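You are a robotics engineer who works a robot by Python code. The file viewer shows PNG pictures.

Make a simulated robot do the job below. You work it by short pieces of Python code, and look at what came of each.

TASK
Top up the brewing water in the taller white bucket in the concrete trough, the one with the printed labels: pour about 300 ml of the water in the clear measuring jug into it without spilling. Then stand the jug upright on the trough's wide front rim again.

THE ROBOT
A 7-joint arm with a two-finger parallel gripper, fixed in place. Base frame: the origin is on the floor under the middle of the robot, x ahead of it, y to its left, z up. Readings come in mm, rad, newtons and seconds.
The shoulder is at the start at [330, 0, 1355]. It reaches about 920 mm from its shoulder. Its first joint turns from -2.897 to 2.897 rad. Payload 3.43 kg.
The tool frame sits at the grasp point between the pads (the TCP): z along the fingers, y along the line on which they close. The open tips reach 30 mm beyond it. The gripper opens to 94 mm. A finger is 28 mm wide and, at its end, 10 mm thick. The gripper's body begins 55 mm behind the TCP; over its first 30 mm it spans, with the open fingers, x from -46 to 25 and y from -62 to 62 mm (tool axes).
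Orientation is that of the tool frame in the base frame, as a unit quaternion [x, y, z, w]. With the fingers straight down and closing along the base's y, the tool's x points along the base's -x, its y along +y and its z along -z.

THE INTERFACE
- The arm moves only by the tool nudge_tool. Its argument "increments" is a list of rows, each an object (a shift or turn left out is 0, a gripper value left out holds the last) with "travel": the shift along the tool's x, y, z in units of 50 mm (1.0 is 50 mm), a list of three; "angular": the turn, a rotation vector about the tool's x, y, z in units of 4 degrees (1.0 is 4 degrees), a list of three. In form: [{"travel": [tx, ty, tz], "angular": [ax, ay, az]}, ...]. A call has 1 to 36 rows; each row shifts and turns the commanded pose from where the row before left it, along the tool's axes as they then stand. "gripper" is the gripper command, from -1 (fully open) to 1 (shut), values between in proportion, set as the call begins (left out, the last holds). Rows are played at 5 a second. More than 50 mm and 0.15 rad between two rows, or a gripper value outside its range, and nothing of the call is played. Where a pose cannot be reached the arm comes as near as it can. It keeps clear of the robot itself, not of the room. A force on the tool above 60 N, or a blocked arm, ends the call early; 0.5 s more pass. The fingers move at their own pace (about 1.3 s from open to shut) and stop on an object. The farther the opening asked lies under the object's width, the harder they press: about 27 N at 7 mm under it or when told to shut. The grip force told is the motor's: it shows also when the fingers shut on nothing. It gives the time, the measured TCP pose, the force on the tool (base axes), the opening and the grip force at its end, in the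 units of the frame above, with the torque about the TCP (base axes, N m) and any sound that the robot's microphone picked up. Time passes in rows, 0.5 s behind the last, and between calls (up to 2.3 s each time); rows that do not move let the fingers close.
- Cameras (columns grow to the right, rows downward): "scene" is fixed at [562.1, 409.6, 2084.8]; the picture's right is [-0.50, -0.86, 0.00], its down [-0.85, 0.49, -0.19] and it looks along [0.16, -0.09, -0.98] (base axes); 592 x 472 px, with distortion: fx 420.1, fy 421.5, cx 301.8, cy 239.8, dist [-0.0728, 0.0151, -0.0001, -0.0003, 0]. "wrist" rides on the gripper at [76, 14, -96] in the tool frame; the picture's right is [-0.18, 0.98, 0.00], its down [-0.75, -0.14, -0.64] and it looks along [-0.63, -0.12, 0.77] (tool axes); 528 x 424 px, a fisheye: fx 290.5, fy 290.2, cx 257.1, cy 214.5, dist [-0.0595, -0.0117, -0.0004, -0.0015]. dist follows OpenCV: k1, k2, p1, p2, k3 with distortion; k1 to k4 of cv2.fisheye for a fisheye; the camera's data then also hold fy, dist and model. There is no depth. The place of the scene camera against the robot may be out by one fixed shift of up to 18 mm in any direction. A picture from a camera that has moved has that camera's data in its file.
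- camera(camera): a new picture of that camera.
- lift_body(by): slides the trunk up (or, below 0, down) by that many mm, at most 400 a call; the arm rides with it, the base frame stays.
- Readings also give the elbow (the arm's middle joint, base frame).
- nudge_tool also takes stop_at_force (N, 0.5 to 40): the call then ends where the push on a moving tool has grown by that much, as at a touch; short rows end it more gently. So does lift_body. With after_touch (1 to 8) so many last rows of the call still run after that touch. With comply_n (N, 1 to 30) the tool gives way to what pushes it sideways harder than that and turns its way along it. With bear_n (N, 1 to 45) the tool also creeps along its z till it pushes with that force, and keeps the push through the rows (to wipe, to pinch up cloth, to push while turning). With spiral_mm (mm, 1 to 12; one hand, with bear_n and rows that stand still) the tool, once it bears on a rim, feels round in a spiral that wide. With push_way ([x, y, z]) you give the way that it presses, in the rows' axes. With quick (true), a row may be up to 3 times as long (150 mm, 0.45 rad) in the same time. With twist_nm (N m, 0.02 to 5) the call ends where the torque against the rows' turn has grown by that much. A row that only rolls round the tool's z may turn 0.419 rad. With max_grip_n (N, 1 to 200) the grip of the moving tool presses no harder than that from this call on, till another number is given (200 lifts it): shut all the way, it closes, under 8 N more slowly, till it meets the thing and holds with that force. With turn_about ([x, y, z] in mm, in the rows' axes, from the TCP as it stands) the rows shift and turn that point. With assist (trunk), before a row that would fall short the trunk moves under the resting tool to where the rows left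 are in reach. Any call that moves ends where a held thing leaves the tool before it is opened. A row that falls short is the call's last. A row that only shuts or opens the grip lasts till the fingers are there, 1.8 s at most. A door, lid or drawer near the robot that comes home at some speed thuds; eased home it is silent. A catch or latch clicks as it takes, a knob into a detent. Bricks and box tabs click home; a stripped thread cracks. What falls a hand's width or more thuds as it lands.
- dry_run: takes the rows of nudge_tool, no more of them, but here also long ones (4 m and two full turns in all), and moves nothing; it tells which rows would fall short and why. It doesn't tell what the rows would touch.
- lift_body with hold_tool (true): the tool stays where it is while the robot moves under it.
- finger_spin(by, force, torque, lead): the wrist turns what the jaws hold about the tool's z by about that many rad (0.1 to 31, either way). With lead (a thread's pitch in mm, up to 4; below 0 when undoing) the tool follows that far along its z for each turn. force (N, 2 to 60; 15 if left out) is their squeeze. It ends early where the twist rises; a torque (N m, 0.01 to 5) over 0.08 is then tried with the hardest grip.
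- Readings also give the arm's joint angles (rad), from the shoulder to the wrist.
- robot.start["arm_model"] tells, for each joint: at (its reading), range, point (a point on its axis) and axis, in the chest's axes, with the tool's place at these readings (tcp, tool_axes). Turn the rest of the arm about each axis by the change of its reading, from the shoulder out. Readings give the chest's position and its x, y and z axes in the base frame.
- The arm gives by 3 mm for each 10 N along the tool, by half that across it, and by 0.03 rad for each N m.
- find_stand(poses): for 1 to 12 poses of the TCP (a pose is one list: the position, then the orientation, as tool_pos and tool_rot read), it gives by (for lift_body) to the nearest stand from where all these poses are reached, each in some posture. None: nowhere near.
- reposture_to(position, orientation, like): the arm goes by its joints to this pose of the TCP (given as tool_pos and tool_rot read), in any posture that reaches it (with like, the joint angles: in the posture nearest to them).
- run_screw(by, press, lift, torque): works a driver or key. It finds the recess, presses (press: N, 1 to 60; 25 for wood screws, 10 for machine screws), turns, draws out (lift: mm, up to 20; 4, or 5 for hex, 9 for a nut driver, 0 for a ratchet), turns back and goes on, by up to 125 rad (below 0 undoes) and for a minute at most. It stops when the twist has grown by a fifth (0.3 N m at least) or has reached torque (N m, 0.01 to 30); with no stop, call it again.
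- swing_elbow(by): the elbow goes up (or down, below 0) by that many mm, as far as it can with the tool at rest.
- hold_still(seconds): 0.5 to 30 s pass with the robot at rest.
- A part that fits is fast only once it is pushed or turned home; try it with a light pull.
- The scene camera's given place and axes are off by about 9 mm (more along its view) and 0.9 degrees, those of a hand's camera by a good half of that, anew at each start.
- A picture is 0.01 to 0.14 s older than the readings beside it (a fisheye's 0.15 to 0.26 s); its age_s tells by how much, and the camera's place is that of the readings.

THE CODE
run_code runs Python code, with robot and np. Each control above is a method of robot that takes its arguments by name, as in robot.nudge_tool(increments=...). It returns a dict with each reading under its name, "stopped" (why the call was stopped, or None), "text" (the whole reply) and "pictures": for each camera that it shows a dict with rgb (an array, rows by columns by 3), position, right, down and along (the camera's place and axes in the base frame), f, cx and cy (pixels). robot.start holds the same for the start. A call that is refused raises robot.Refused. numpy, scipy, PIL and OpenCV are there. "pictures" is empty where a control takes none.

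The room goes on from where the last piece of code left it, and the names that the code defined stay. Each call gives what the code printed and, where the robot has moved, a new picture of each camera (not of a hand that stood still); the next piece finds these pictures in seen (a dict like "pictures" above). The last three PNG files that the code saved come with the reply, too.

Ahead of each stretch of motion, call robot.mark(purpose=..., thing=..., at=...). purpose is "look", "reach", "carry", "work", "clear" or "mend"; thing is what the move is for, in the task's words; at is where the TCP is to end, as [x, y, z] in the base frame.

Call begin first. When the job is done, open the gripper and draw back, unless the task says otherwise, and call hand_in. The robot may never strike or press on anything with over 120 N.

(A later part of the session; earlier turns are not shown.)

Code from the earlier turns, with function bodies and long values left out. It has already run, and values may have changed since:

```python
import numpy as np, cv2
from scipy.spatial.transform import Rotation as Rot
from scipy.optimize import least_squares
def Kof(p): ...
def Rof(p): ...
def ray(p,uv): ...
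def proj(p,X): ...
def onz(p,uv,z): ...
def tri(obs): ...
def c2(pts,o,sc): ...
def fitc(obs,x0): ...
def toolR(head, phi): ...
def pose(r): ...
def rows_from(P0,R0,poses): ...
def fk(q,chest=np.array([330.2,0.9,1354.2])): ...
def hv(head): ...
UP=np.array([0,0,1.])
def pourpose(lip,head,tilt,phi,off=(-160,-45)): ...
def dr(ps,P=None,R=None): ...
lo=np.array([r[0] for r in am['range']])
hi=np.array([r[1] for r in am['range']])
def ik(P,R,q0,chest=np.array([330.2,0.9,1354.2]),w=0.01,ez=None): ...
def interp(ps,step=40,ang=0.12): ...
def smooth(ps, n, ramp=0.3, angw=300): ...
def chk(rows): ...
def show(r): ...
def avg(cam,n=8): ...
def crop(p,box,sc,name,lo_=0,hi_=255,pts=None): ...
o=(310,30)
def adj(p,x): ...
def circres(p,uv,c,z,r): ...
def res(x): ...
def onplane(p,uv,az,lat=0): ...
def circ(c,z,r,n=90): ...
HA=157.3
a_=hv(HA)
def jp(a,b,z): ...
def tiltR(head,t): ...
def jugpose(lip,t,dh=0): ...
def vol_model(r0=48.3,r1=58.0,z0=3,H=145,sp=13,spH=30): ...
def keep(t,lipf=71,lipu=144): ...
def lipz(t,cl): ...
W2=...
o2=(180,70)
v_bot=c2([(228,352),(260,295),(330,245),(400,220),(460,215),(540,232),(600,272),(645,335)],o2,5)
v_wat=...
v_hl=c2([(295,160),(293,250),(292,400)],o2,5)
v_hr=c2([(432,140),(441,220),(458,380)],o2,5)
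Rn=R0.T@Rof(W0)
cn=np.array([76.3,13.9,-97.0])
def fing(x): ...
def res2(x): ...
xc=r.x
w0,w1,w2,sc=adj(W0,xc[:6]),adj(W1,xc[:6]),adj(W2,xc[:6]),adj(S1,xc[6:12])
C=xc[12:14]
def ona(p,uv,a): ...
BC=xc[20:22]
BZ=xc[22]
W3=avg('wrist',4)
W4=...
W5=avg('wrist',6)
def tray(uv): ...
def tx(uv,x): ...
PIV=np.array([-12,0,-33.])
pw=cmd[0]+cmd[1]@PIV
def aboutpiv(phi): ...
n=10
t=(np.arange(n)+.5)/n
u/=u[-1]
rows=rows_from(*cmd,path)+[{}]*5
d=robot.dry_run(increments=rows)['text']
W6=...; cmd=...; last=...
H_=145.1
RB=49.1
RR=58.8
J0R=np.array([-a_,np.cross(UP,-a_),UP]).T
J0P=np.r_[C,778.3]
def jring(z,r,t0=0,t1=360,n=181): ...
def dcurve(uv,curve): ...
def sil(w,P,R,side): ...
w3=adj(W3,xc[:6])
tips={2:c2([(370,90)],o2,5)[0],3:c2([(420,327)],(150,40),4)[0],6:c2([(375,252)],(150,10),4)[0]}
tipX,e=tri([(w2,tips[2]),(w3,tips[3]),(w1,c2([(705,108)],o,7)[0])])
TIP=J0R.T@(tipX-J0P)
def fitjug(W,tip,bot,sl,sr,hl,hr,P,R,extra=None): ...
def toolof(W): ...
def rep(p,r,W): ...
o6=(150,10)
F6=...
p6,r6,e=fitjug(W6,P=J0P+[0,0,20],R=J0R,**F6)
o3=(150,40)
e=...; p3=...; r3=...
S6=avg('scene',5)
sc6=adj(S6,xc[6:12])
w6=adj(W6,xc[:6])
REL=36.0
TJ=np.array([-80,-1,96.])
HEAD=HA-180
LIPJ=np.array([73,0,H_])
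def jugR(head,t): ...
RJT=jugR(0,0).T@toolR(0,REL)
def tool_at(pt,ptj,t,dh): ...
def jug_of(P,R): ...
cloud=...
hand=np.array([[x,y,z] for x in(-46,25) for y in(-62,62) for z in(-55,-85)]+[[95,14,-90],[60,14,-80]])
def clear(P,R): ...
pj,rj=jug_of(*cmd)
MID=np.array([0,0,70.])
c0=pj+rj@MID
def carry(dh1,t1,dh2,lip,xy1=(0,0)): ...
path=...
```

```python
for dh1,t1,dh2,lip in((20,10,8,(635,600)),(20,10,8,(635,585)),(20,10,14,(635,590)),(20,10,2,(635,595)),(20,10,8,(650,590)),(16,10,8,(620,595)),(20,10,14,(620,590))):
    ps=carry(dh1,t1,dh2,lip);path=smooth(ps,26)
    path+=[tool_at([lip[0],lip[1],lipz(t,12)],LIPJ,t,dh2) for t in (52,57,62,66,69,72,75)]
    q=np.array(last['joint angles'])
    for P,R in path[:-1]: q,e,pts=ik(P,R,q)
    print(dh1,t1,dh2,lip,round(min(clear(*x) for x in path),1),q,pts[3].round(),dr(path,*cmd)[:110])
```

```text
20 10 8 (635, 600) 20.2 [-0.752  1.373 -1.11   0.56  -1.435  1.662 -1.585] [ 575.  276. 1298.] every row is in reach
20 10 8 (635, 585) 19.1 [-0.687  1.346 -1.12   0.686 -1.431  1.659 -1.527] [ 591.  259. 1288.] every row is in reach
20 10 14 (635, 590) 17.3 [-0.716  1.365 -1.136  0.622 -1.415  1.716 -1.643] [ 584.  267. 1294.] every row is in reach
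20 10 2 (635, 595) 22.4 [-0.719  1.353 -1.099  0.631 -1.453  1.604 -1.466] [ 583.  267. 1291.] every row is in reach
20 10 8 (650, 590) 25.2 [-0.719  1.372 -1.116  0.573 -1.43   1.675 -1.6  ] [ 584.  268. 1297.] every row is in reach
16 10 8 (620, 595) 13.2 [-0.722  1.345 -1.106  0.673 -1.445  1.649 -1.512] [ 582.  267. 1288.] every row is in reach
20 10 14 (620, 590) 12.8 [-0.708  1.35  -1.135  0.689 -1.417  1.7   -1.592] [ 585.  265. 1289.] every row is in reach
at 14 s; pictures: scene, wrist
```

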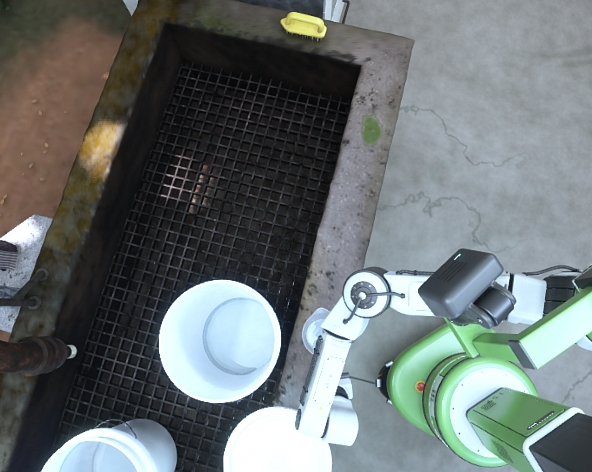

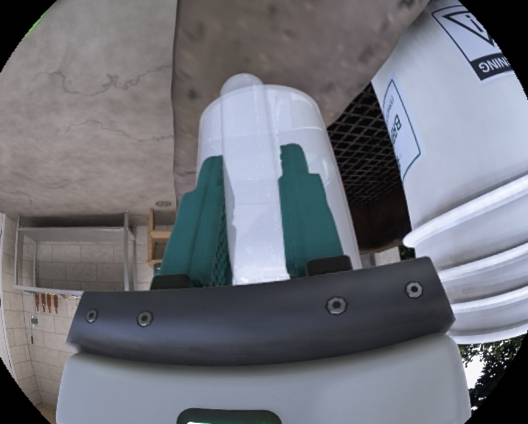

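```python
robot.mark(purpose='look',thing='the clear measuring jug',at=cmd[0].tolist())
r=robot.hold_still(seconds=3);show(r);wUp=r
W7=avg('wrist',6)
def shift(A,B,box):
    a=cv2.cvtColor(A['rgb'],cv2.COLOR_RGB2GRAY).astype(np.float32)[box[1]:box[3],box[0]:box[2]];b=cv2.cvtColor(B['rgb'],cv2.COLOR_RGB2GRAY).astype(np.float32)[box[1]:box[3],box[0]:box[2]]
    M=np.eye(2,3,dtype=np.float32);cc,M=cv2.findTransformECC(a,b,M,cv2.MOTION_TRANSLATION);return M[:,2],cc
print(shift(W6,W7,(205,62,315,110)))
```

```text
time: 17.4
tool_pos: [416.0, 425.4, 897.0]
tool_rot: [0.189, 0.939, -0.058, 0.283]
ft_force: [-0.3, 0.3, -5.8]
mean force: [0.17, 0.14, -5.38]
torque: [0.2, 0.4, -0.02]
finger_gap: 26.4
finger_force: 26.7
joint angles: [-0.812, 1.187, -1.874, 1.396, -2.149, 1.768, -0.398]
elbow: [538.3, 269.9, 1207.0]
trunk travel left (down, up): [-550.0, 60.0]
chest position: [330.5, 0.0, 1355.4]
chest axes: [[1.0, 0.0, -0.0002], [0.0, 1.0, -0.0002], [0.0002, 0.0002, 1.0]]
(array([ -2.018, -10.09 ], dtype=float32), 0.977046346902629)
at 17 s; pictures: scene, wrist
```

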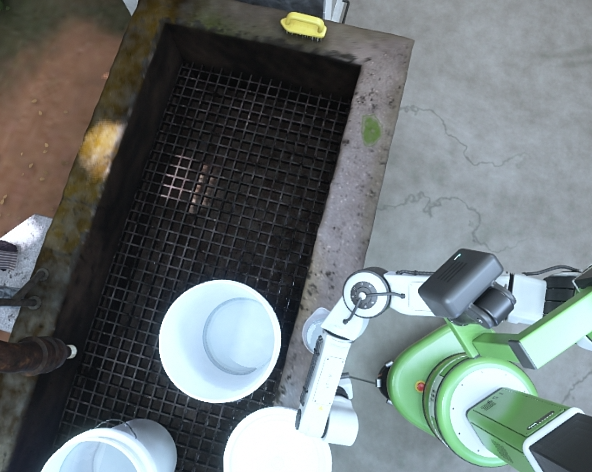

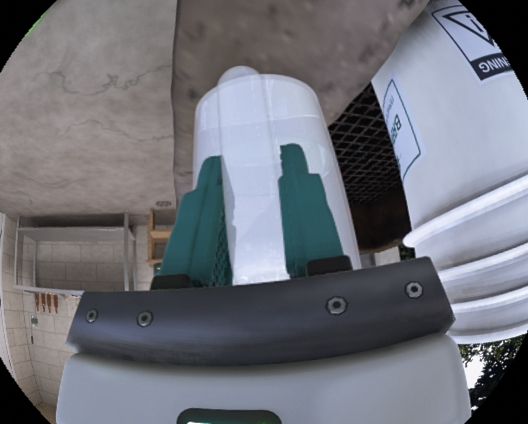

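```python
crop(W7,(150,10,390,300),4,'a.png',70,240)
crop(W6,(150,10,390,300),4,'b.png',70,240)
```

```text
at 17 s; pictures: a.png, b.png
```

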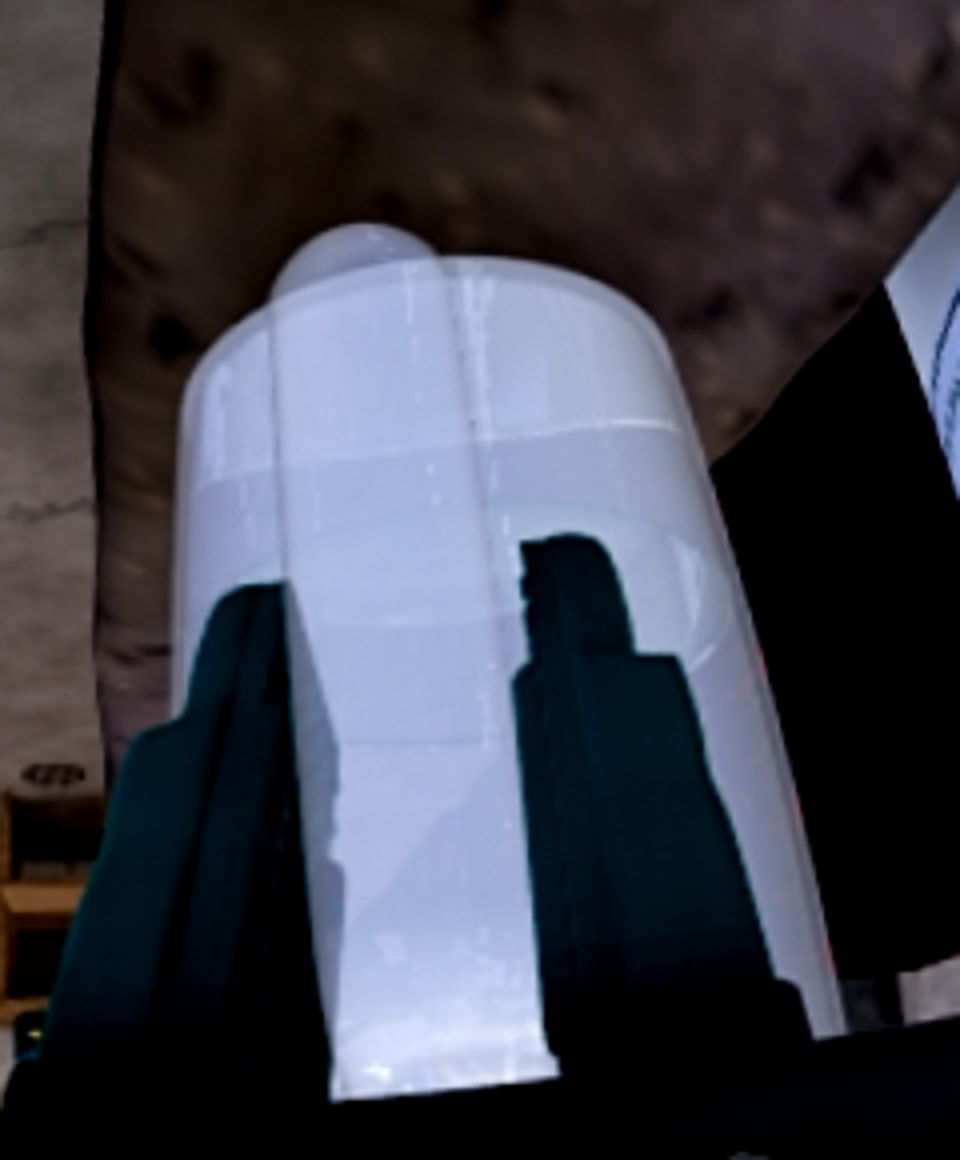

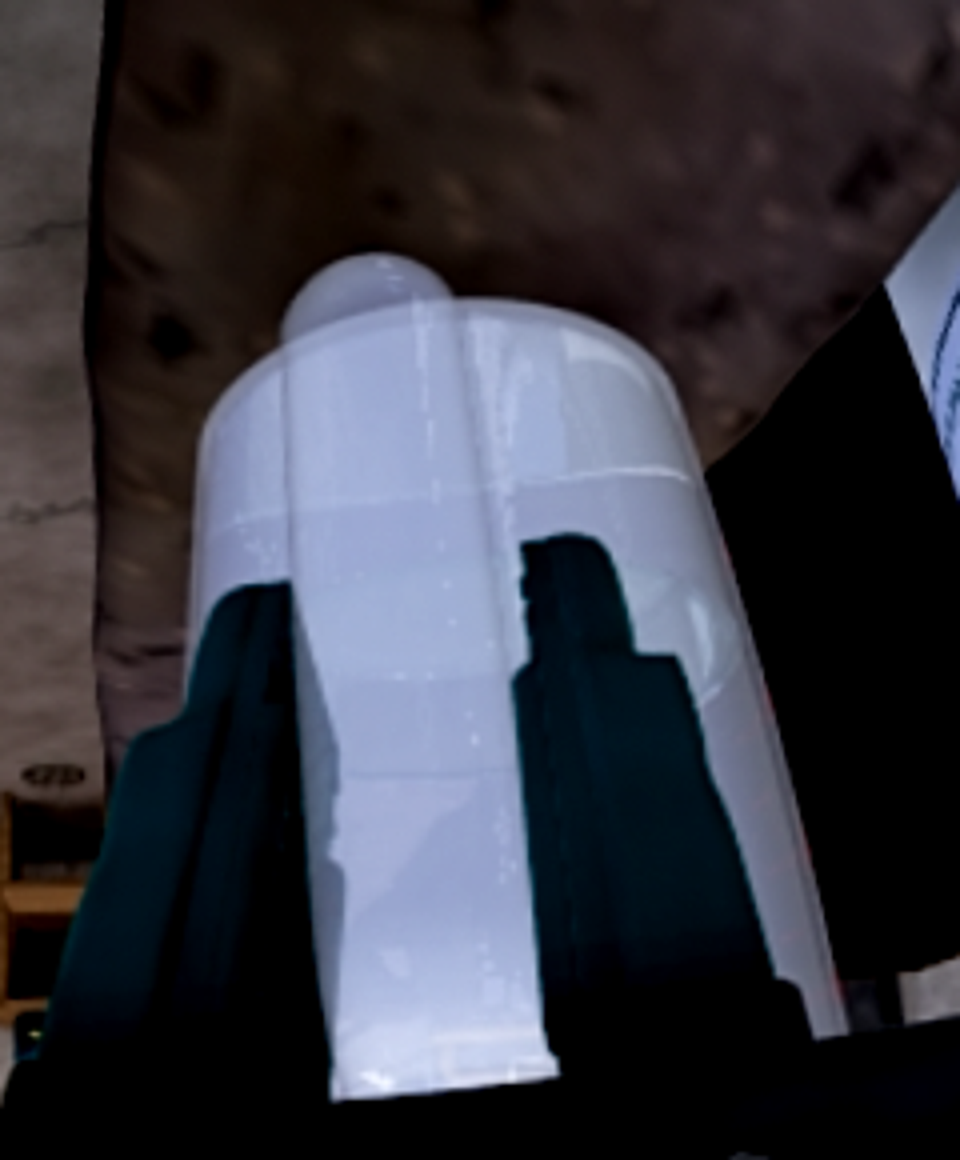

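```python
F={3:dict(W=W3,tip=tips[3],bot=c2([(275,555),(300,512),(340,480),(420,445),(500,434),(570,441),(620,458)],o3,4),sl=c2([(260,620),(240,760),(215,950)],o3,4),sr=np.zeros((0,2)),hl=c2([(333,420),(326,600),(322,750)],o3,4),hr=c2([(492,400),(510,600),(530,780)],o3,4),wat=c2([(480,640),(350,665),(262,750),(258,820),(330,895),(440,922),(560,915),(660,885)],o3,4)),
4:dict(W=W4,tip=c2([(428,324)],o3,4)[0],bot=c2([(312,510),(345,480),(420,445),(500,433),(630,462),(680,500)],o3,4),sl=np.zeros((0,2)),sr=c2([(735,600),(770,700),(825,890)],o3,4),hl=c2([(340,420),(333,560)],o3,4),hr=c2([(497,400),(510,530)],o3,4),wat=c2([(480,640),(350,665),(440,922)],o3,4)),
5:dict(W=W5,tip=c2([(408,251)],o3,4)[0],bot=c2([(255,455),(285,412),(330,378),(410,346),(490,338),(570,345),(640,375),(685,420)],o3,4),sl=np.zeros((0,2)),sr=c2([(715,490),(760,630),(830,890)],o3,4),hl=c2([(319,340),(319,500)],o3,4),hr=c2([(482,310),(497,450)],o3,4),wat=c2([(440,850)],o3,4)),
6:dict(W=W6,**F6,wat=c2([(420,775),(570,562),(738,640),(705,705)],o6,4)),
7:dict(W=W7,tip=c2([(368,222)],o6,4)[0],bot=c2([(192,385),(225,340),(275,302),(340,273),(410,258),(470,255),(540,263),(600,283),(650,315)],o6,4),sl=c2([(180,450),(173,560),(170,700)],o6,4),sr=c2([(685,400),(735,555),(790,760),(843,1010)],o6,4),hl=c2([(271,310),(277,470),(286,570)],o6,4),hr=c2([(450,270),(472,430),(492,600)],o6,4),wat=c2([(420,745),(570,508),(728,600),(697,665)],o6,4))}
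F[2]=dict(W=W2,tip=tips[2],bot=v_bot,sl=c2([(215,430),(185,600),(155,780)],o2,5),sr=np.zeros((0,2)),hl=v_hl,hr=v_hr,wat=v_wat)
sph=np.array([[np.cos(a)*np.cos(b),np.sin(a)*np.cos(b),np.sin(b)] for a in np.linspace(0,2*np.pi,48) for b in np.linspace(-np.pi/2,0,30)])
def jres(f,p,r,sh):
    w=adj(f['W'],xc[:6]);T=lambda X:proj(w,np.array(X)@r.T+p)
    tp=T(sph*[4,11,11]+[sh[0],-1,sh[1]])
    e=[[(tp[:,1].min()-f['tip'][1])*2],dcurve(f['bot'],T(jring(sh[2],sh[3],90,270))),dcurve(f['sl'],sil(w,p,r,1))+sh[4],dcurve(f['sr'],sil(w,p,r,-1))-sh[4],
       dcurve(f['hl'],T([[sh[0],sh[5],z] for z in range(20,130,5)])),dcurve(f['hr'],T([[sh[0],sh[6],z] for z in range(20,130,5)]))]
    c=p+sh[7]*r[:,2]
    e.append(dcurve(f['wat'],proj(w,circ(c[:2],c[2],sh[8],120)))*.7)
    return np.concatenate(e)
def unpack(x):
    out={};sh=x[:9]
    b=x[9:15];out[2]=out[3]=(J0P+b[:3],Rot.from_rotvec([0,0,b[5]]).as_matrix()@J0R)
    y=x[15:21];out[4]=(out[3][0]+[y[0],y[1],0],Rot.from_rotvec([0,0,y[5]]).as_matrix()@out[3][1])
    for i,k in enumerate((5,6,7)):
        y=x[21+6*i:27+6*i];out[k]=(J0P+y[:3],Rot.from_rotvec(y[3:]).as_matrix()@J0R)
    return sh,out
sh0=np.array([-94.5,35,0,49.1,0,-12.2,10.1,55.7,51.2])
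def allres(x):
    sh,o_=unpack(x)
    return np.concatenate([jres(F[k],*o_[k],sh) for k in F]+[(sh-sh0)/[1.5,5,2,1,1,1,1,1,.7],x[9:12]/1.5,x[12:15]/.02,x[15:21]/5])
x0=np.r_[sh0,np.zeros(12),[-15,6,8,.06,.15,0],[-3,1,20,0,.03,0],[-10,4,18,.04,.1,0]]
q=least_squares(allres,x0,x_scale='jac',max_nfev=25);sh,JP=unpack(q.x);print(sh,q.fun.std())
for k in (3,4,5,6,7):
    rep(*JP[k],F[k]['W']);Pt,Rt=toolof(F[k]['W']);p,r=JP[k]
    print('   corner in tool',Rt.T@(p+r@[-89,0,130]-Pt),' fingertip corner in jug',r.T@(Pt+Rt@[-14,0,30]-p),'lowest z',(jring(0,RB)@r.T+p)[:,2].min().round(1))
```

```text
[-94.54   41.548   1.167  49.135  -0.77  -11.827   9.708  55.279  50.946] 0.5061550313060232
base [489.9   396.471 778.438] tilt fwd 0.0 roll 0.0 head -22.7 TCP in jug [-92.923  -0.5    97.06 ] rel phi 12.24
   corner in tool [-10.818   0.487 -31.36 ]  fingertip corner in jug [-72.88   -0.585  70.711] lowest z 778.4
base [490.006 397.03  778.438] tilt fwd 0.0 roll 0.0 head -22.6 TCP in jug [-92.991  -1.43   97.094] rel phi 12.26
   corner in tool [-10.882   1.401 -31.312]  fingertip corner in jug [-72.941  -1.544  70.75 ] lowest z 778.4
base [468.805 407.299 789.021] tilt fwd 9.43 roll 0.85 head -23.3 TCP in jug [-87.779  -0.992  95.446] rel phi 21.59
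   corner in tool [-11.585   0.412 -32.59 ]  fingertip corner in jug [-63.724  -1.172  72.701] lowest z 780.9
base [486.979 399.35  796.001] tilt fwd 2.46 roll 0.46 head -23.4 TCP in jug [-79.72   -1.511  97.221] rel phi 36.1
   corner in tool [-11.836   1.291 -31.955]  fingertip corner in jug [-50.732  -1.367  81.23 ] lowest z 793.9
base [479.884 401.524 789.327] tilt fwd 6.09 roll 0.45 head -23.7 TCP in jug [-79.054  -1.013  99.403] rel phi 39.79
   corner in tool [-11.957   0.842 -29.873]  fingertip corner in jug [-49.099  -0.714  85.311] lowest z 784.1
at 17 s; pictures: none, as the robot has not moved
```

```python
r=robot.hold_still(seconds=2);show(r);wUp2=r
W8=avg('wrist',6)
print(shift(W7,W8,(200,55,315,105)),shift(W7,W8,(195,100,330,140)))
crop(W8,(150,10,390,300),4,'a.png',70,240)
```

```text
time: 19.4
tool_pos: [416.0, 425.4, 896.9]
tool_rot: [0.189, 0.939, -0.057, 0.283]
ft_force: [0.0, 0.5, -5.2]
mean force: [0.08, 0.08, -5.45]
torque: [0.16, 0.39, -0.01]
finger_gap: 26.4
finger_force: 27.1
joint angles: [-0.812, 1.187, -1.874, 1.396, -2.149, 1.768, -0.398]
elbow: [538.3, 269.9, 1207.0]
trunk travel left (down, up): [-550.0, 60.0]
chest position: [330.5, 0.0, 1355.4]
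chest axes: [[1.0, 0.0, -0.0002], [0.0, 1.0, -0.0002], [0.0002, 0.0002, 1.0]]
(array([-1.025, -5.135], dtype=float32), 0.9930251093799737) (array([-1.04 , -5.783], dtype=float32), 0.978388354760617)
at 19 s; pictures: scene, wrist, a.png
```

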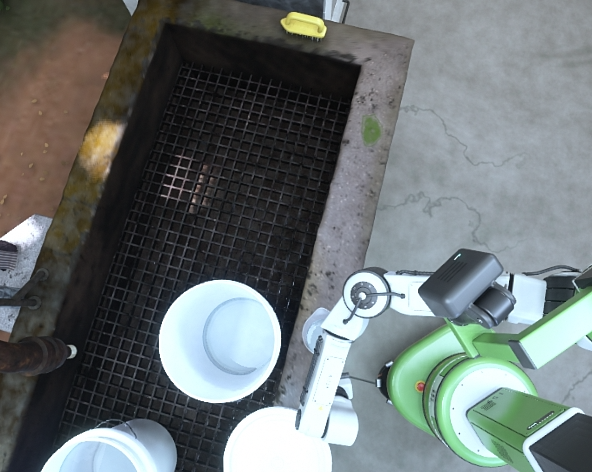

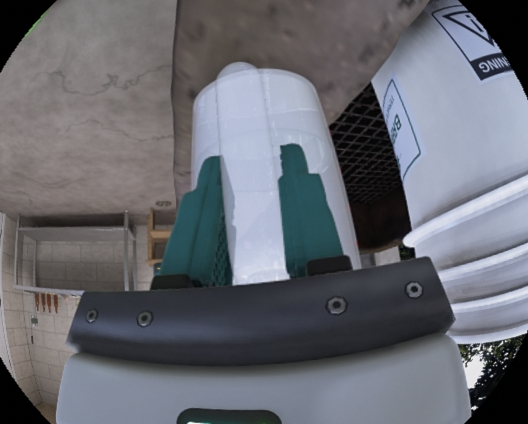

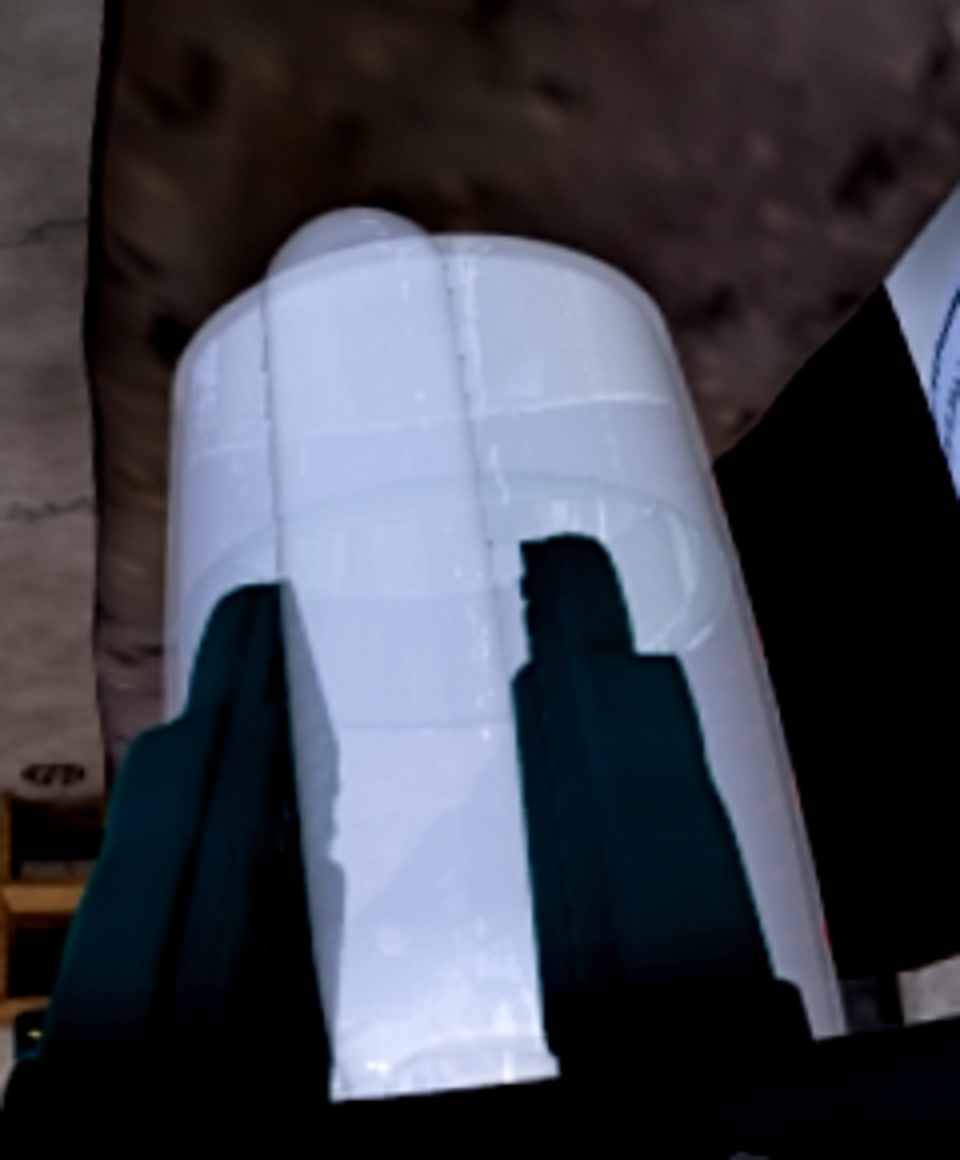

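```python
qn=np.array(r['joint angles'])
def ikbest(P,R,q0,dz):
    ch=np.array([330.2,0.9,1355.+dz]);best=None
    for ez in np.arange(-330,120,45):
        q,e,pts=ik(P,R,q0,ch,w=0.002,ez=ch[2]+ez)
        p,rr,_=fk(q,ch);er=Rot.from_matrix(rr@R.T).magnitude()
        if e<1 and er<.01:
            m=np.minimum(q-lo,hi-q).min()
            if best is None or m>best[0]:best=(m,q,pts)
    return best
import time;t0=time.time()
for head in (-23,-50):
  for phi in (55,70):
    for dz in (0,-100,-200,-300):
        R=toolR(head+90,phi);P=np.r_[C,868]-95*hv(head)-80*R[:,2]
        b=ikbest(P,R,qn,dz)
        print(head,phi,dz,None if b is None else (round(b[0],2),b[1].round(2),b[2][3].round(),b[2][5].round()))
print(time.time()-t0)
```

```text
-23 55 0 None
-23 55 -100 (np.float64(0.09), array([-1.04,  1.73, -2.45,  2.39, -2.77,  1.68, -0.54]), array([ 498.,  332., 1285.]), array([ 311.,  218., 1031.]))
-23 55 -200 (np.float64(0.01), array([-0.75,  1.82, -2.05,  2.56, -2.61,  1.7 , -0.86]), array([ 574.,  272., 1230.]), array([ 311.,  218., 1031.]))
-23 55 -300 None
-23 70 0 None
-23 70 -100 None
-23 70 -200 (np.float64(0.0), array([-1.29,  1.86, -2.56,  2.51, -2.67,  1.97, -0.26]), array([ 410.,  357., 1230.]), array([298., 187., 965.]))
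-23 70 -300 None
-50 55 0 (np.float64(0.19), array([-0.98,  1.35, -2.24,  1.85, -2.67,  1.76, -0.67]), array([ 503.,  314., 1250.]), array([ 250.,  319., 1031.]))
-50 55 -100 (np.float64(0.23), array([-1.13,  1.72, -2.33,  2.03, -2.32,  1.66, -0.46]), array([ 463.,  348., 1285.]), array([ 250.,  319., 1031.]))
-50 55 -200 (np.float64(0.21), array([-0.94,  1.82, -2.04,  2.17, -2.25,  1.8 , -0.67]), array([ 516.,  315., 1230.]), array([ 250.,  319., 1031.]))
-50 55 -300 (np.float64(0.0), array([-0.77,  1.78, -1.64,  2.24, -2.2 ,  2.01, -0.96]), array([ 565.,  280., 1130.]), array([ 251.,  319., 1031.]))
-50 70 0 (np.float64(0.04), array([-1.35,  1.37, -2.52,  1.67, -2.51,  1.83, -0.32]), array([ 387.,  354., 1250.]), array([224., 297., 965.]))
-50 70 -100 (np.float64(0.09), array([-1.33,  1.61, -2.48,  1.92, -2.37,  1.88, -0.3 ]), array([ 397.,  367., 1240.]), array([224., 297., 965.]))
-50 70 -200 (np.float64(0.11), array([-1.26,  1.84, -2.36,  2.12, -2.24,  1.9 , -0.35]), array([ 415.,  356., 1230.]), array([224., 297., 965.]))
-50 70 -300 (np.float64(0.0), array([-1.05,  1.96, -2.03,  2.24, -2.2 ,  2.01, -0.59]), array([ 474.,  321., 1182.]), array([224., 297., 965.]))
3.8171772956848145
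at 19 s; pictures: none, as the robot has not moved
```

```python
F[8]=dict(W=W8,tip=c2([(360,207)],o6,4)[0],bot=c2([(182,360),(215,320),(268,283),(335,253),(405,238),(465,234),(535,242),(595,262),(645,295)],o6,4),sl=c2([(171,430),(166,560),(163,700)],o6,4),sr=c2([(680,375),(733,545),(788,755),(843,1010)],o6,4),hl=c2([(265,290),(272,470),(281,570)],o6,4),hr=c2([(443,255),(468,430),(488,600)],o6,4),wat=c2([(420,727),(520,472),(620,490),(724,570),(697,645),(220,562)],o6,4))
def fit1(f,p,r):
    g=lambda x:(p+x[:3],Rot.from_rotvec(x[3:]).as_matrix()@r)
    q=least_squares(lambda x:jres(f,*g(x),sh),np.zeros(6),x_scale='jac');return g(q.x)
JP[8]=fit1(F[8],*JP[7]);p,r_=JP[8];Pt,Rt=toolof(W8);rep(p,r_,W8)
print('   corner in tool',Rt.T@(p+r_@[-89,0,130]-Pt),' fingertip corner in jug',r_.T@(Pt+Rt@[-14,0,30]-p),'lowest z',(jring(0,RB)@r_.T+p)[:,2].min().round(1))
print('edges x+y',onz(sc,[(362,280),(350,330),(339,372)],777)[:,:2].sum(1),onz(sc,[(305,285),(293,335),(277,400)],777)[:,:2].sum(1))
def tool_j(TJ_,RJ_,pt,ptj,t,head):
    R=jugR(head,t);return np.array(pt,float)+R@(np.array(TJ_,float)-ptj),R@RJ_
O=np.zeros(3)
def seq(hd,phi,h1,t1,h2,lip,base=np.array([488,398,778.])):
    RA=toolR(0,43);TA=np.array([-79,-1,101.]);RC=toolR(90,phi);TC=np.array([-94.5,-14,104.])
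    ps=[tool_j(TA,RA,base,O,0,hd),tool_j(TA-70*RA[:,2],RA,base,O,0,hd),tool_j([-135,-50,160],toolR(50,48),base,O,0,hd),tool_j(TC-60*RC[:,2],RC,base,O,0,hd),tool_j(TC,RC,base,O,0,hd)]
    ps+=[tool_j(TC,RC,base+[0,0,200],MID,t1/2,(hd+h1)/2),tool_j(TC,RC,[base[0]+8,base[1]+14,BZ+22+70*np.cos(np.radians(t1))+RB*np.sin(np.radians(t1))],MID,t1,h1),
         tool_j(TC,RC,[545,520,BZ+25+70*np.cos(np.radians(t1+8))+RB*np.sin(np.radians(t1+8))],MID,t1+8,(h1+h2)/2)]
    ps+=[tool_j(TC,RC,[lip[0],lip[1],lipz(t,18)],LIPJ,t,h2) for t in (42,55,65,75)]
    return ps
for a in ((-45,55,-45,10,-45,(635,600)),(-45,55,-60,10,-45,(635,600)),(-45,55,-45,15,-25,(645,610)),(-47,52,-60,15,-60,(635,600)),(-45,55,-30,15,-20,(645,610))):
    ps=seq(*a);print(a,dr(ps,*cmd)[:200])
ps=seq(-45,55,-45,10,-45,(635,600));q=qn.copy()
for a,b in zip([cmd]+ps[:-1],ps):
    for P,R in interp([a,b]): q,e,pts=ik(P,R,q)
    print(b[0].round(),q,round(e,1),'el',pts[3].round(),'wr',pts[5].round())
```

```text
base [476.063 402.531 786.097] tilt fwd 7.93 roll 0.26 head -23.7 TCP in jug [-78.755  -0.792 100.509] rel phi 41.66
   corner in tool [-11.963   0.729 -28.839]  fingertip corner in jug [-48.357  -0.409  87.401] lowest z 779.3
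edges x+y [770.099 771.114 775.256] [1008.078 1004.493 1001.419]
(-45, 55, -45, 10, -45, (635, 600)) every row is in reach
(-45, 55, -60, 10, -45, (635, 600)) every row is in reach
(-45, 55, -45, 15, -25, (645, 610)) every row is in reach
(-47, 52, -60, 15, -60, (635, 600)) would fall short: row 12 (row 12: the arm would meet the robot's body; short by 23.0 mm and 0.175 rad; another posture of the arm reaches the last pose; with assist the robot looks for a place from wh
(-45, 55, -30, 15, -20, (645, 610)) every row is in reach
[431. 453. 879.] [-1.002  1.121 -1.767  0.899 -2.077  1.86  -0.338] 0.0 el [ 477.  299. 1186.] wr [ 333.  552. 1029.]
[398. 487. 930.] [-1.104  1.193 -1.703  0.847 -2.029  1.938 -0.347] 0.0 el [ 451.  324. 1213.] wr [ 299.  586. 1080.]
[357. 458. 938.] [-1.082  1.312 -1.987  1.462 -2.244  1.862 -0.546] 0.0 el [ 466.  330. 1245.] wr [ 205.  445. 1075.]
[377. 420. 916.] [-1.054  1.428 -2.343  1.906 -2.639  1.702 -0.577] 0.0 el [ 486.  330. 1276.] wr [ 258.  301. 1034.]
[411. 455. 882.] [-1.023  1.4   -2.387  1.745 -2.691  1.546 -0.627] 0.0 el [ 496.  322. 1264.] wr [ 293.  336. 1000.]
[ 414.  453. 1020.] [-0.908  1.689 -2.239  2.08  -2.555  1.609 -0.612] 0.0 el [ 535.  312. 1375.] wr [ 302.  327. 1137.]
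[ 424.  464. 1156.] [-0.746  1.986 -1.999  2.222 -2.344  1.51  -0.687] 0.0 el [ 561.  261. 1490.] wr [ 320.  331. 1272.]
[ 479.  566. 1175.] [-0.662  1.969 -1.978  1.919 -2.393  1.198 -0.83 ] 0.0 el [ 583.  242. 1485.] wr [ 386.  422. 1287.]
[ 518.  698. 1198.] [-0.668  1.795 -1.876  1.499 -2.541  0.828 -0.756] 0.0 el [ 594.  255. 1426.] wr [ 454.  523. 1286.]
[ 533.  682. 1202.] [-0.532  1.691 -1.766  1.615 -2.752  0.798 -0.567] 0.0 el [ 629.  220. 1392.] wr [ 483.  495. 1270.]
[ 549.  666. 1199.] [-0.383  1.312 -1.444  1.68  -2.862  0.78  -0.856] 0.0 el [ 650.  170. 1264.] wr [ 505.  472. 1249.]
[ 566.  649. 1201.] [-0.313  1.034 -1.238  1.714 -2.862  0.678 -1.066] 0.0 el [ 628.  135. 1175.] wr [ 528.  450. 1231.]
at 19 s; pictures: scene, wrist
```

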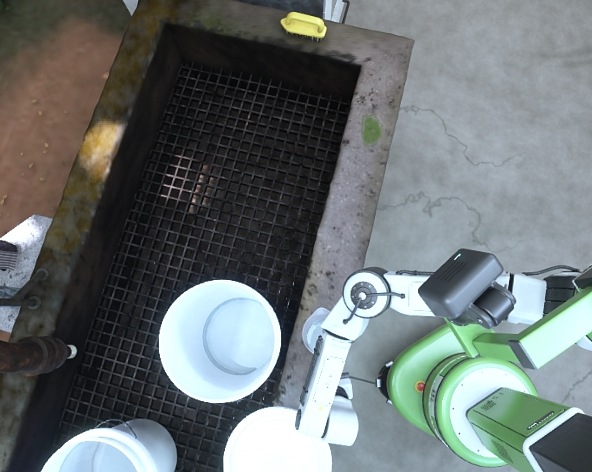

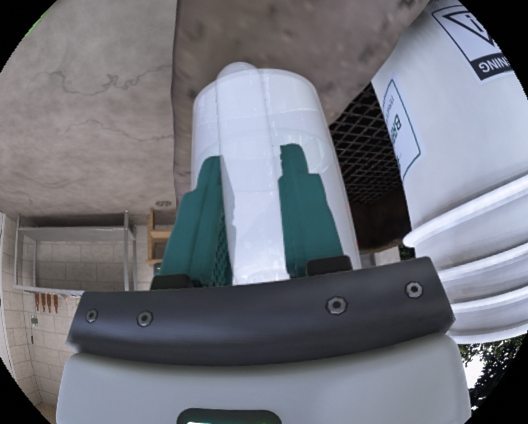

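```python
HD=-45.0;BASE=np.array([488,398,778.])
pj,rj=JP[8]
# allow for the creep during the move
pj=pj+[-2,1,-2.5];rj=tiltR(-23.7,1.3)@rj
def move_with(pj,rj,pt,rt,c): M=rt@rj.T;return pt+M@(c[0]-pj),M@c[1]
mid_=move_with(pj,rj,np.array([482,400,791.]),jugR(-33,3.5),cmd)
end_=move_with(pj,rj,BASE+[0,0,0],jugR(HD,0),cmd)
m2=move_with(pj,rj,BASE+[0,0,6],jugR(HD+2,0.3),cmd)
path=smooth([cmd,mid_,m2,end_],10,ramp=.4)
rows=rows_from(*cmd,path)+[{}]*2;print(chk(rows[:-2]),end_[0])
d=robot.dry_run(increments=rows)['text'];print(d)
if d.startswith('every'):
    robot.mark(purpose='mend',thing='the clear measuring jug',at=end_[0].tolist())
    last=robot.nudge_tool(increments=rows);show(last);cmd=end_
    W9=avg('wrist',6);crop(W9,(150,10,390,300),4,'a.png',70,240)
```

```text
(np.float64(7.2819121170033165), np.float64(0.0646094794533619)) [429.606 453.335 880.543]
every row is in reach
time: 21.9
tool_pos: [429.4, 453.4, 881.6]
tool_rot: [0.345, 0.861, -0.138, 0.347]
ft_force: [-1.1, 0.1, -1.5]
mean force: [-1.06, 1.19, -1.18]
torque: [0.07, -0.08, 0.06]
finger_gap: 26.4
finger_force: 26.9
joint angles: [-1.04, 1.182, -1.899, 0.885, -1.946, 1.806, -0.323]
elbow: [470.3, 311.2, 1204.2]
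joints allow a turn about the tool's z of: [3.316, -2.618]
trunk travel left (down, up): [-550.0, 60.0]
chest position: [329.6, 0.5, 1354.6]
chest axes: [[1.0, 0.0001, -0.0001], [-0.0001, 1.0, -0.0002], [0.0001, 0.0002, 1.0]]
at 22 s; pictures: scene, wrist, a.png
```

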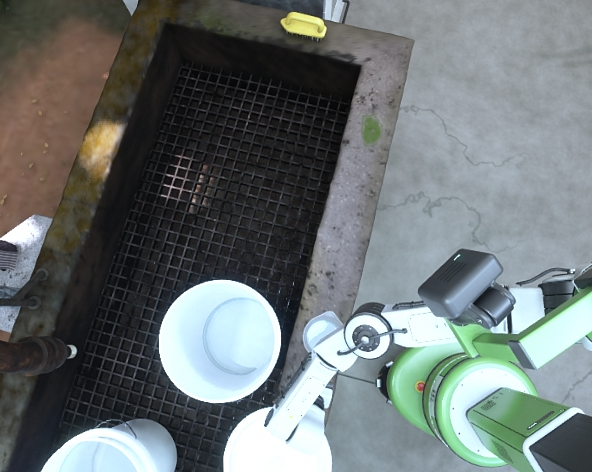

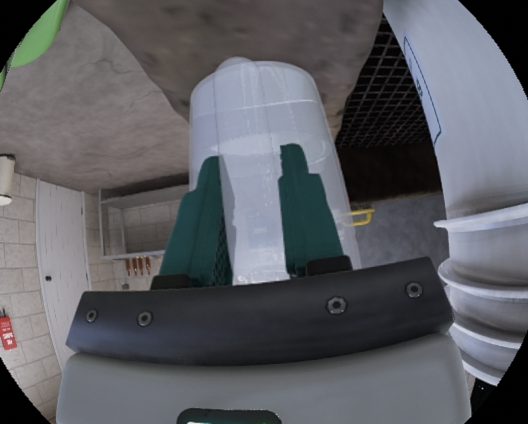

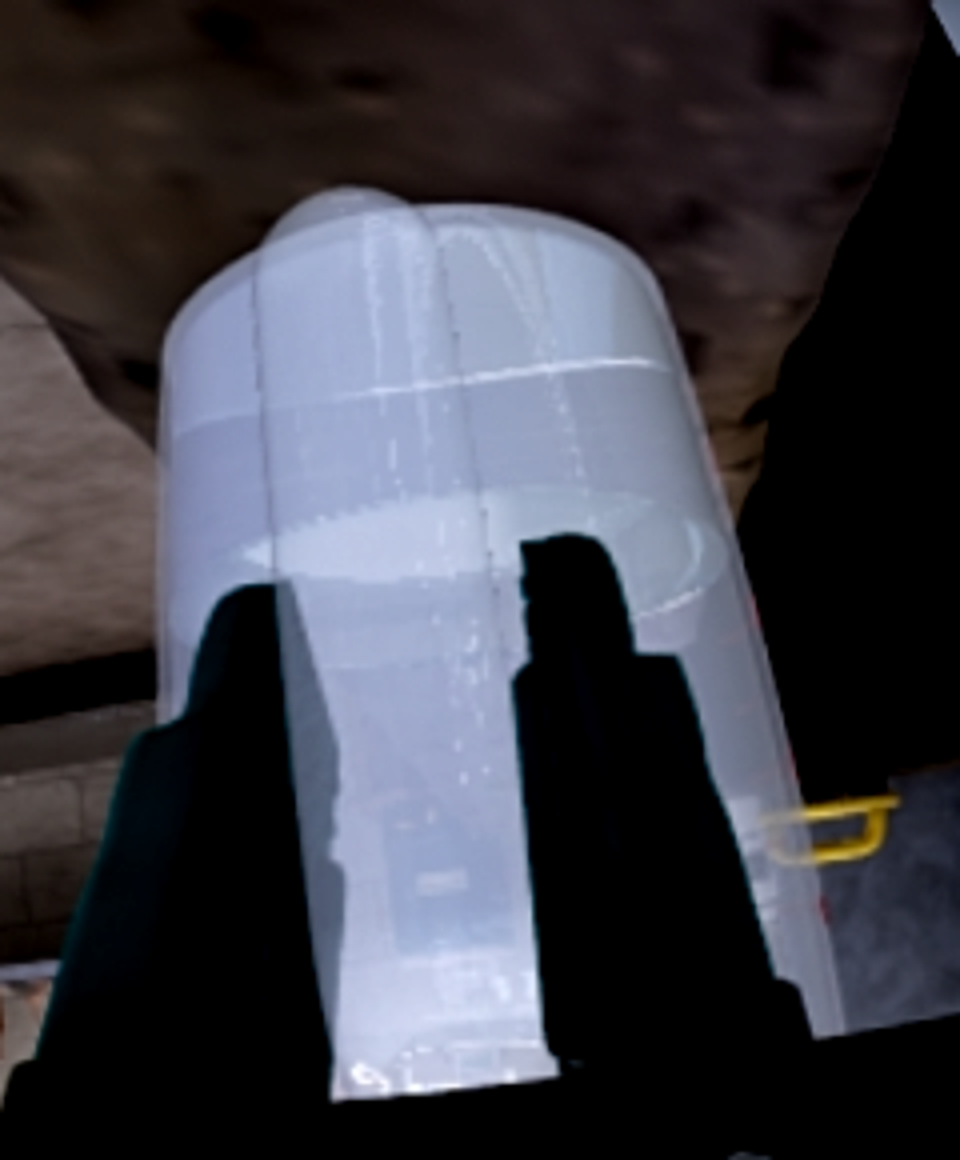

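```python
F[9]=dict(W=W9,tip=c2([(352,186)],o6,4)[0],bot=c2([(168,335),(200,292),(258,250),(330,222),(400,207),(460,203),(530,210),(590,230),(640,262)],o6,4),sl=c2([(159,420),(157,560),(156,700)],o6,4),sr=c2([(675,340),(733,535),(790,755),(843,1010)],o6,4),hl=c2([(255,280),(267,470),(275,570)],o6,4),hr=c2([(438,245),(470,430),(495,600)],o6,4),wat=c2([(420,668),(520,485),(630,488),(722,545),(690,600),(200,560)],o6,4))
JP[9]=fit1(F[9],BASE,jugR(HD,0));rep(*JP[9],W9)
ls=c2([(893,800),(915,705),(990,625),(1110,586),(1230,625),(1300,700),(1328,810)],(0,260),4);lw=c2([(957,50),(960,110),(980,165),(1010,210),(1045,228)],(0,0),2)
print('lid',fitc([(sc,ls),(w1,lw)],[280,650,800,150])[0])
PHC=55;RC=toolR(90,PHC);TC=np.array([-94.5,-14,104.])
pj,rj=JP[9];hd=np.degrees(np.arctan2(rj[1,0],rj[0,0]));base=np.r_[pj[:2],778.3]
Pn,Rn_=cmd
ps=[cmd,(Pn-45*Rn_[:,2],Rn_),tool_j([-135,-12,160],toolR(14,45),base,O,0,hd),tool_j([-133,-50,152],toolR(55,50),base,O,0,hd),tool_j(TC-62*RC[:,2],RC,base,O,0,hd)]
path=smooth(ps,20,ramp=.25)
def fingers(gap):
    return np.array([[x,s_*(gap/2+y),z] for s_ in(-1,1) for x in(-14,0,14) for z in np.arange(-55,31,5) for y in((0,10) if z>0 else(-2,17))])
hcl=np.array([[x,y,z] for y in(-12,-6,0,5,10) for x,z in [(-94.5,z) for z in range(26,118,4)]+[(-93,123),(-90,129),(-86,133),(-82,135),(-76,136),(-70,136),(-64,136)]])
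wall=np.concatenate([jring(z,RB+(RR-RB)*z/H_,n=120) for z in np.linspace(0,H_,30)])
from scipy.spatial import cKDTree
palm=np.array([[x,y,-55] for x in np.linspace(-46,25,15) for y in np.linspace(-54,54,22)])
def jclear(P,R,p,r,gap):
    X=(np.r_[fingers(gap),palm]@R.T+P-p)@r
    return round(cKDTree(hcl).query(X)[0].min()-4,1),round(cKDTree(wall).query(X)[0].min(),1)
print([jclear(*x,base,jugR(hd,0),44) for x in path]);print(min(clear.__call__(*x) for x in path))
rows=rows_from(*cmd,path);print(chk(rows),robot.dry_run(increments=rows)['text'])
```

```text
base [484.767 401.469 778.279] tilt fwd 0.89 roll 0.25 head -44.8 TCP in jug [-78.041  -1.027 101.394] rel phi 44.82
lid [240.71  698.108 780.54  160.417]
[(np.float64(3.7), np.float64(0.7)), (np.float64(4.4), np.float64(3.4)), (np.float64(6.6), np.float64(15.8)), (np.float64(4.8), np.float64(28.6)), (np.float64(15.3), np.float64(39.0)), (np.float64(21.2), np.float64(44.6)), (np.float64(23.1), np.float64(46.3)), (np.float64(24.5), np.float64(46.6)), (np.float64(25.4), np.float64(45.9)), (np.float64(25.9), np.float64(44.6)), (np.float64(25.8), np.float64(42.7)), (np.float64(25.0), np.float64(40.0)), (np.float64(23.4), np.float64(36.7)), (np.float64(21.6), np.float64(32.8)), (np.float64(19.9), np.float64(28.3)), (np.float64(18.4), np.float64(23.2)), (np.float64(17.5), np.float64(18.5)), (np.float64(16.7), np.float64(14.7)), (np.float64(16.5), np.float64(12.8)), (np.float64(16.4), np.float64(12.3))]
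15.348167056436267
(np.float64(20.967700156211514), np.float64(0.12204327666335557)) every row is in reach
at 22 s; pictures: scene, wrist
```

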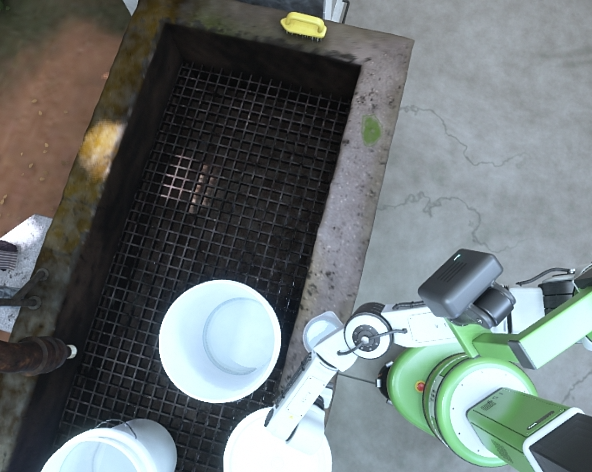

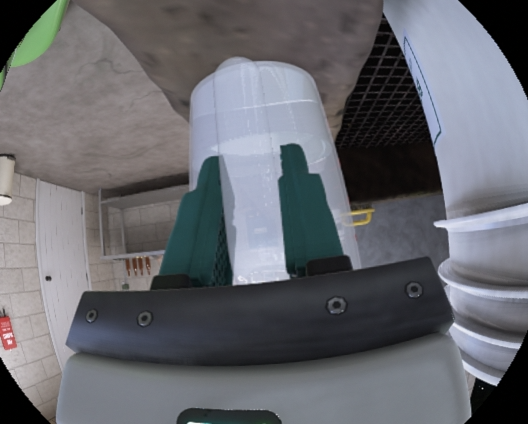

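```python
ps=[cmd,(Pn-52*Rn_[:,2],Rn_),tool_j([-135,-7,160],toolR(10,45),base,O,0,hd),tool_j([-135,-48,152],toolR(55,50),base,O,0,hd),tool_j(TC-62*RC[:,2],RC,base,O,0,hd)]
path=smooth(ps,19,ramp=.25)
print(np.array([jclear(*x,base,jugR(hd,0),44) for x in path]).T)
rows=rows_from(*cmd,path);print(chk(rows))
d=robot.dry_run(increments=rows)['text'];print(d)
if d.startswith('every') and chk(rows)[1]<.148:
    robot.mark(purpose='mend',thing='the clear measuring jug',at=path[-1][0].tolist())
    r=robot.nudge_tool(increments=[{}],gripper=0.064);print(r['finger_gap'],r['ft_force'],r['stopped'])
    if r['finger_gap']>40:
        last=robot.nudge_tool(increments=rows);show(last);cmd=path[-1];print(cmd[0])
        W10=avg('wrist',8);w10=adj(W10,xc[:6]);rj=jugR(hd,0)
        T=lambda X:proj(w10,np.array(X)@rj.T+base)
        crop(W10,(20,0,380,320),3,'a.png',0,255,[('red',T(jring(H_,RR,n=60))),('lime',T(jring(1,RB,n=60))),('blue',T(jring(55.3,51,n=60))),('yellow',T(hcl[np.abs(hcl[:,1]+1)>10.5]))])
```

```text
[[ 3.7  4.4  6.4  7.2 19.7 22.4 24.1 25.2 25.7 25.6 24.8 23.2 21.1 19.1 17.7 17.  16.5 16.4 16.4]
 [ 1.   4.9 18.5 33.7 44.1 47.1 47.9 47.7 46.6 44.8 42.4 39.1 35.2 30.4 24.8 19.5 15.1 12.8 12.3]]
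(np.float64(23.863090832070867), np.float64(0.12559577511404799))
every row is in reach
44.3 [-0.1, -0.3, 0.8] None
time: 27.3
tool_pos: [371.3, 421.2, 918.6]
tool_rot: [-0.342, 0.818, 0.178, 0.426]
ft_force: [-0.8, 0.6, -0.5]
torque: [-0.02, -0.04, -0.03]
finger_gap: 44.3
finger_force: 0.1
joint angles: [-1.124, 1.477, -2.391, 1.897, -2.574, 1.663, -0.508]
elbow: [465.1, 343.1, 1291.4]
joints allow a turn about the tool's z of: [3.84, 0.0]
trunk travel left (down, up): [-550.0, 60.0]
chest position: [330.0, 0.5, 1352.6]
chest axes: [[1.0, 0.0, -0.0001], [0.0, 1.0, -0.0001], [0.0001, 0.0001, 1.0]]
[372.067 422.117 917.862]
at 27 s; pictures: scene, wrist, a.png
```

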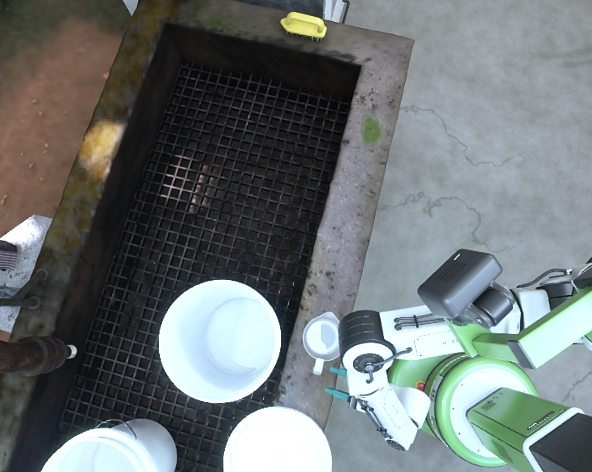

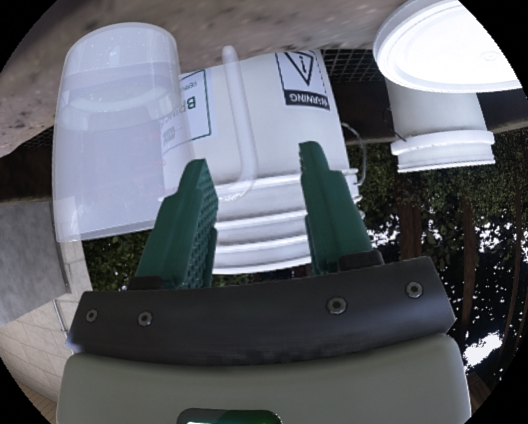

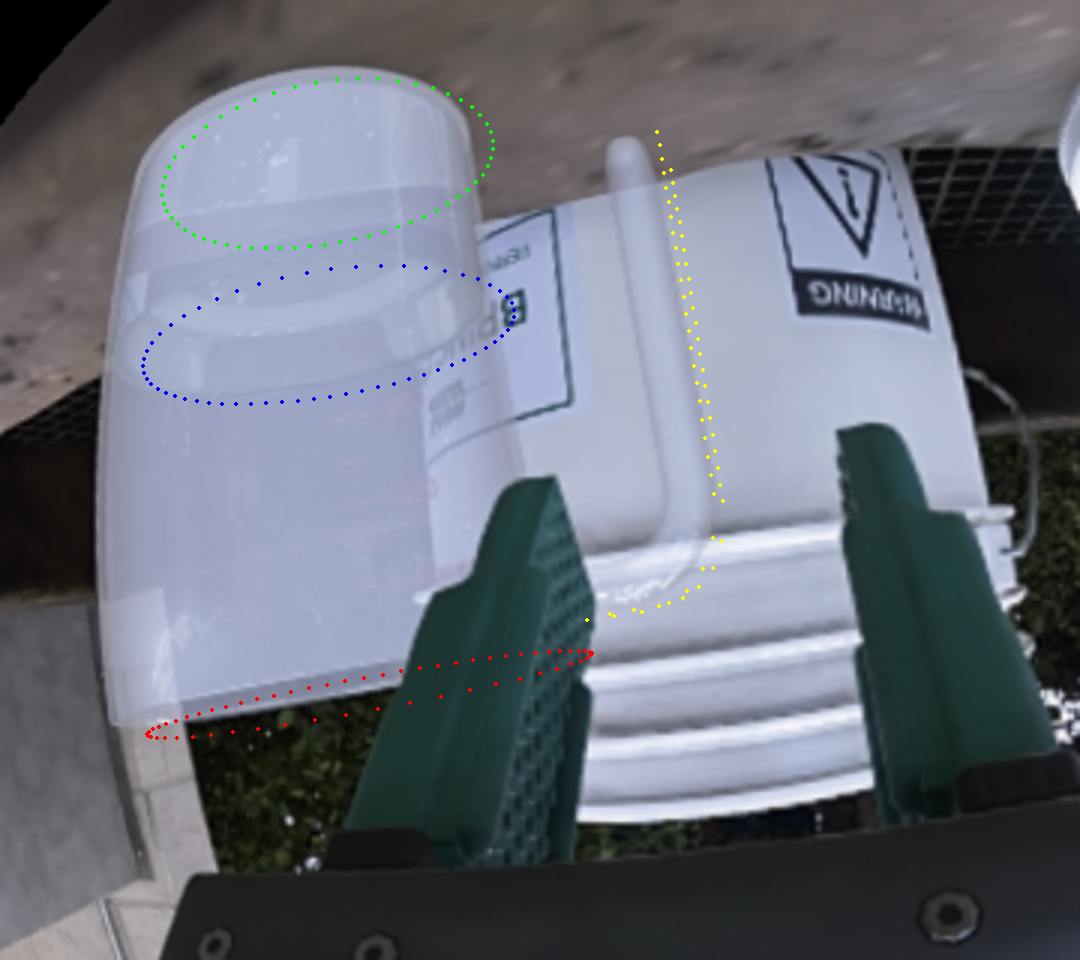

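```python
crop(W10,(45,10,275,255),5,'a.png',110,230)
S10=avg('scene',6);sc10=adj(S10,xc[6:12])
crop(S10,(290,300,370,410),9,'b.png',0,255,[('red',proj(sc10,jring(H_,RR,n=40)@rj.T+base)),('lime',proj(sc10,hcl[np.abs(hcl[:,1]+1)>10.5]@rj.T+base)),('yellow',proj(sc10,np.array([[x,y,30] for x in(-14,14) for y in(-27,27)])@toolof(W10)[1].T+toolof(W10)[0]))])
print(toolof(W10)[0],base,hd)
```

```text
[371.692 423.275 916.932] [484.767 401.469 778.3  ] -44.81620715950011
at 27 s; pictures: a.png, b.png
```

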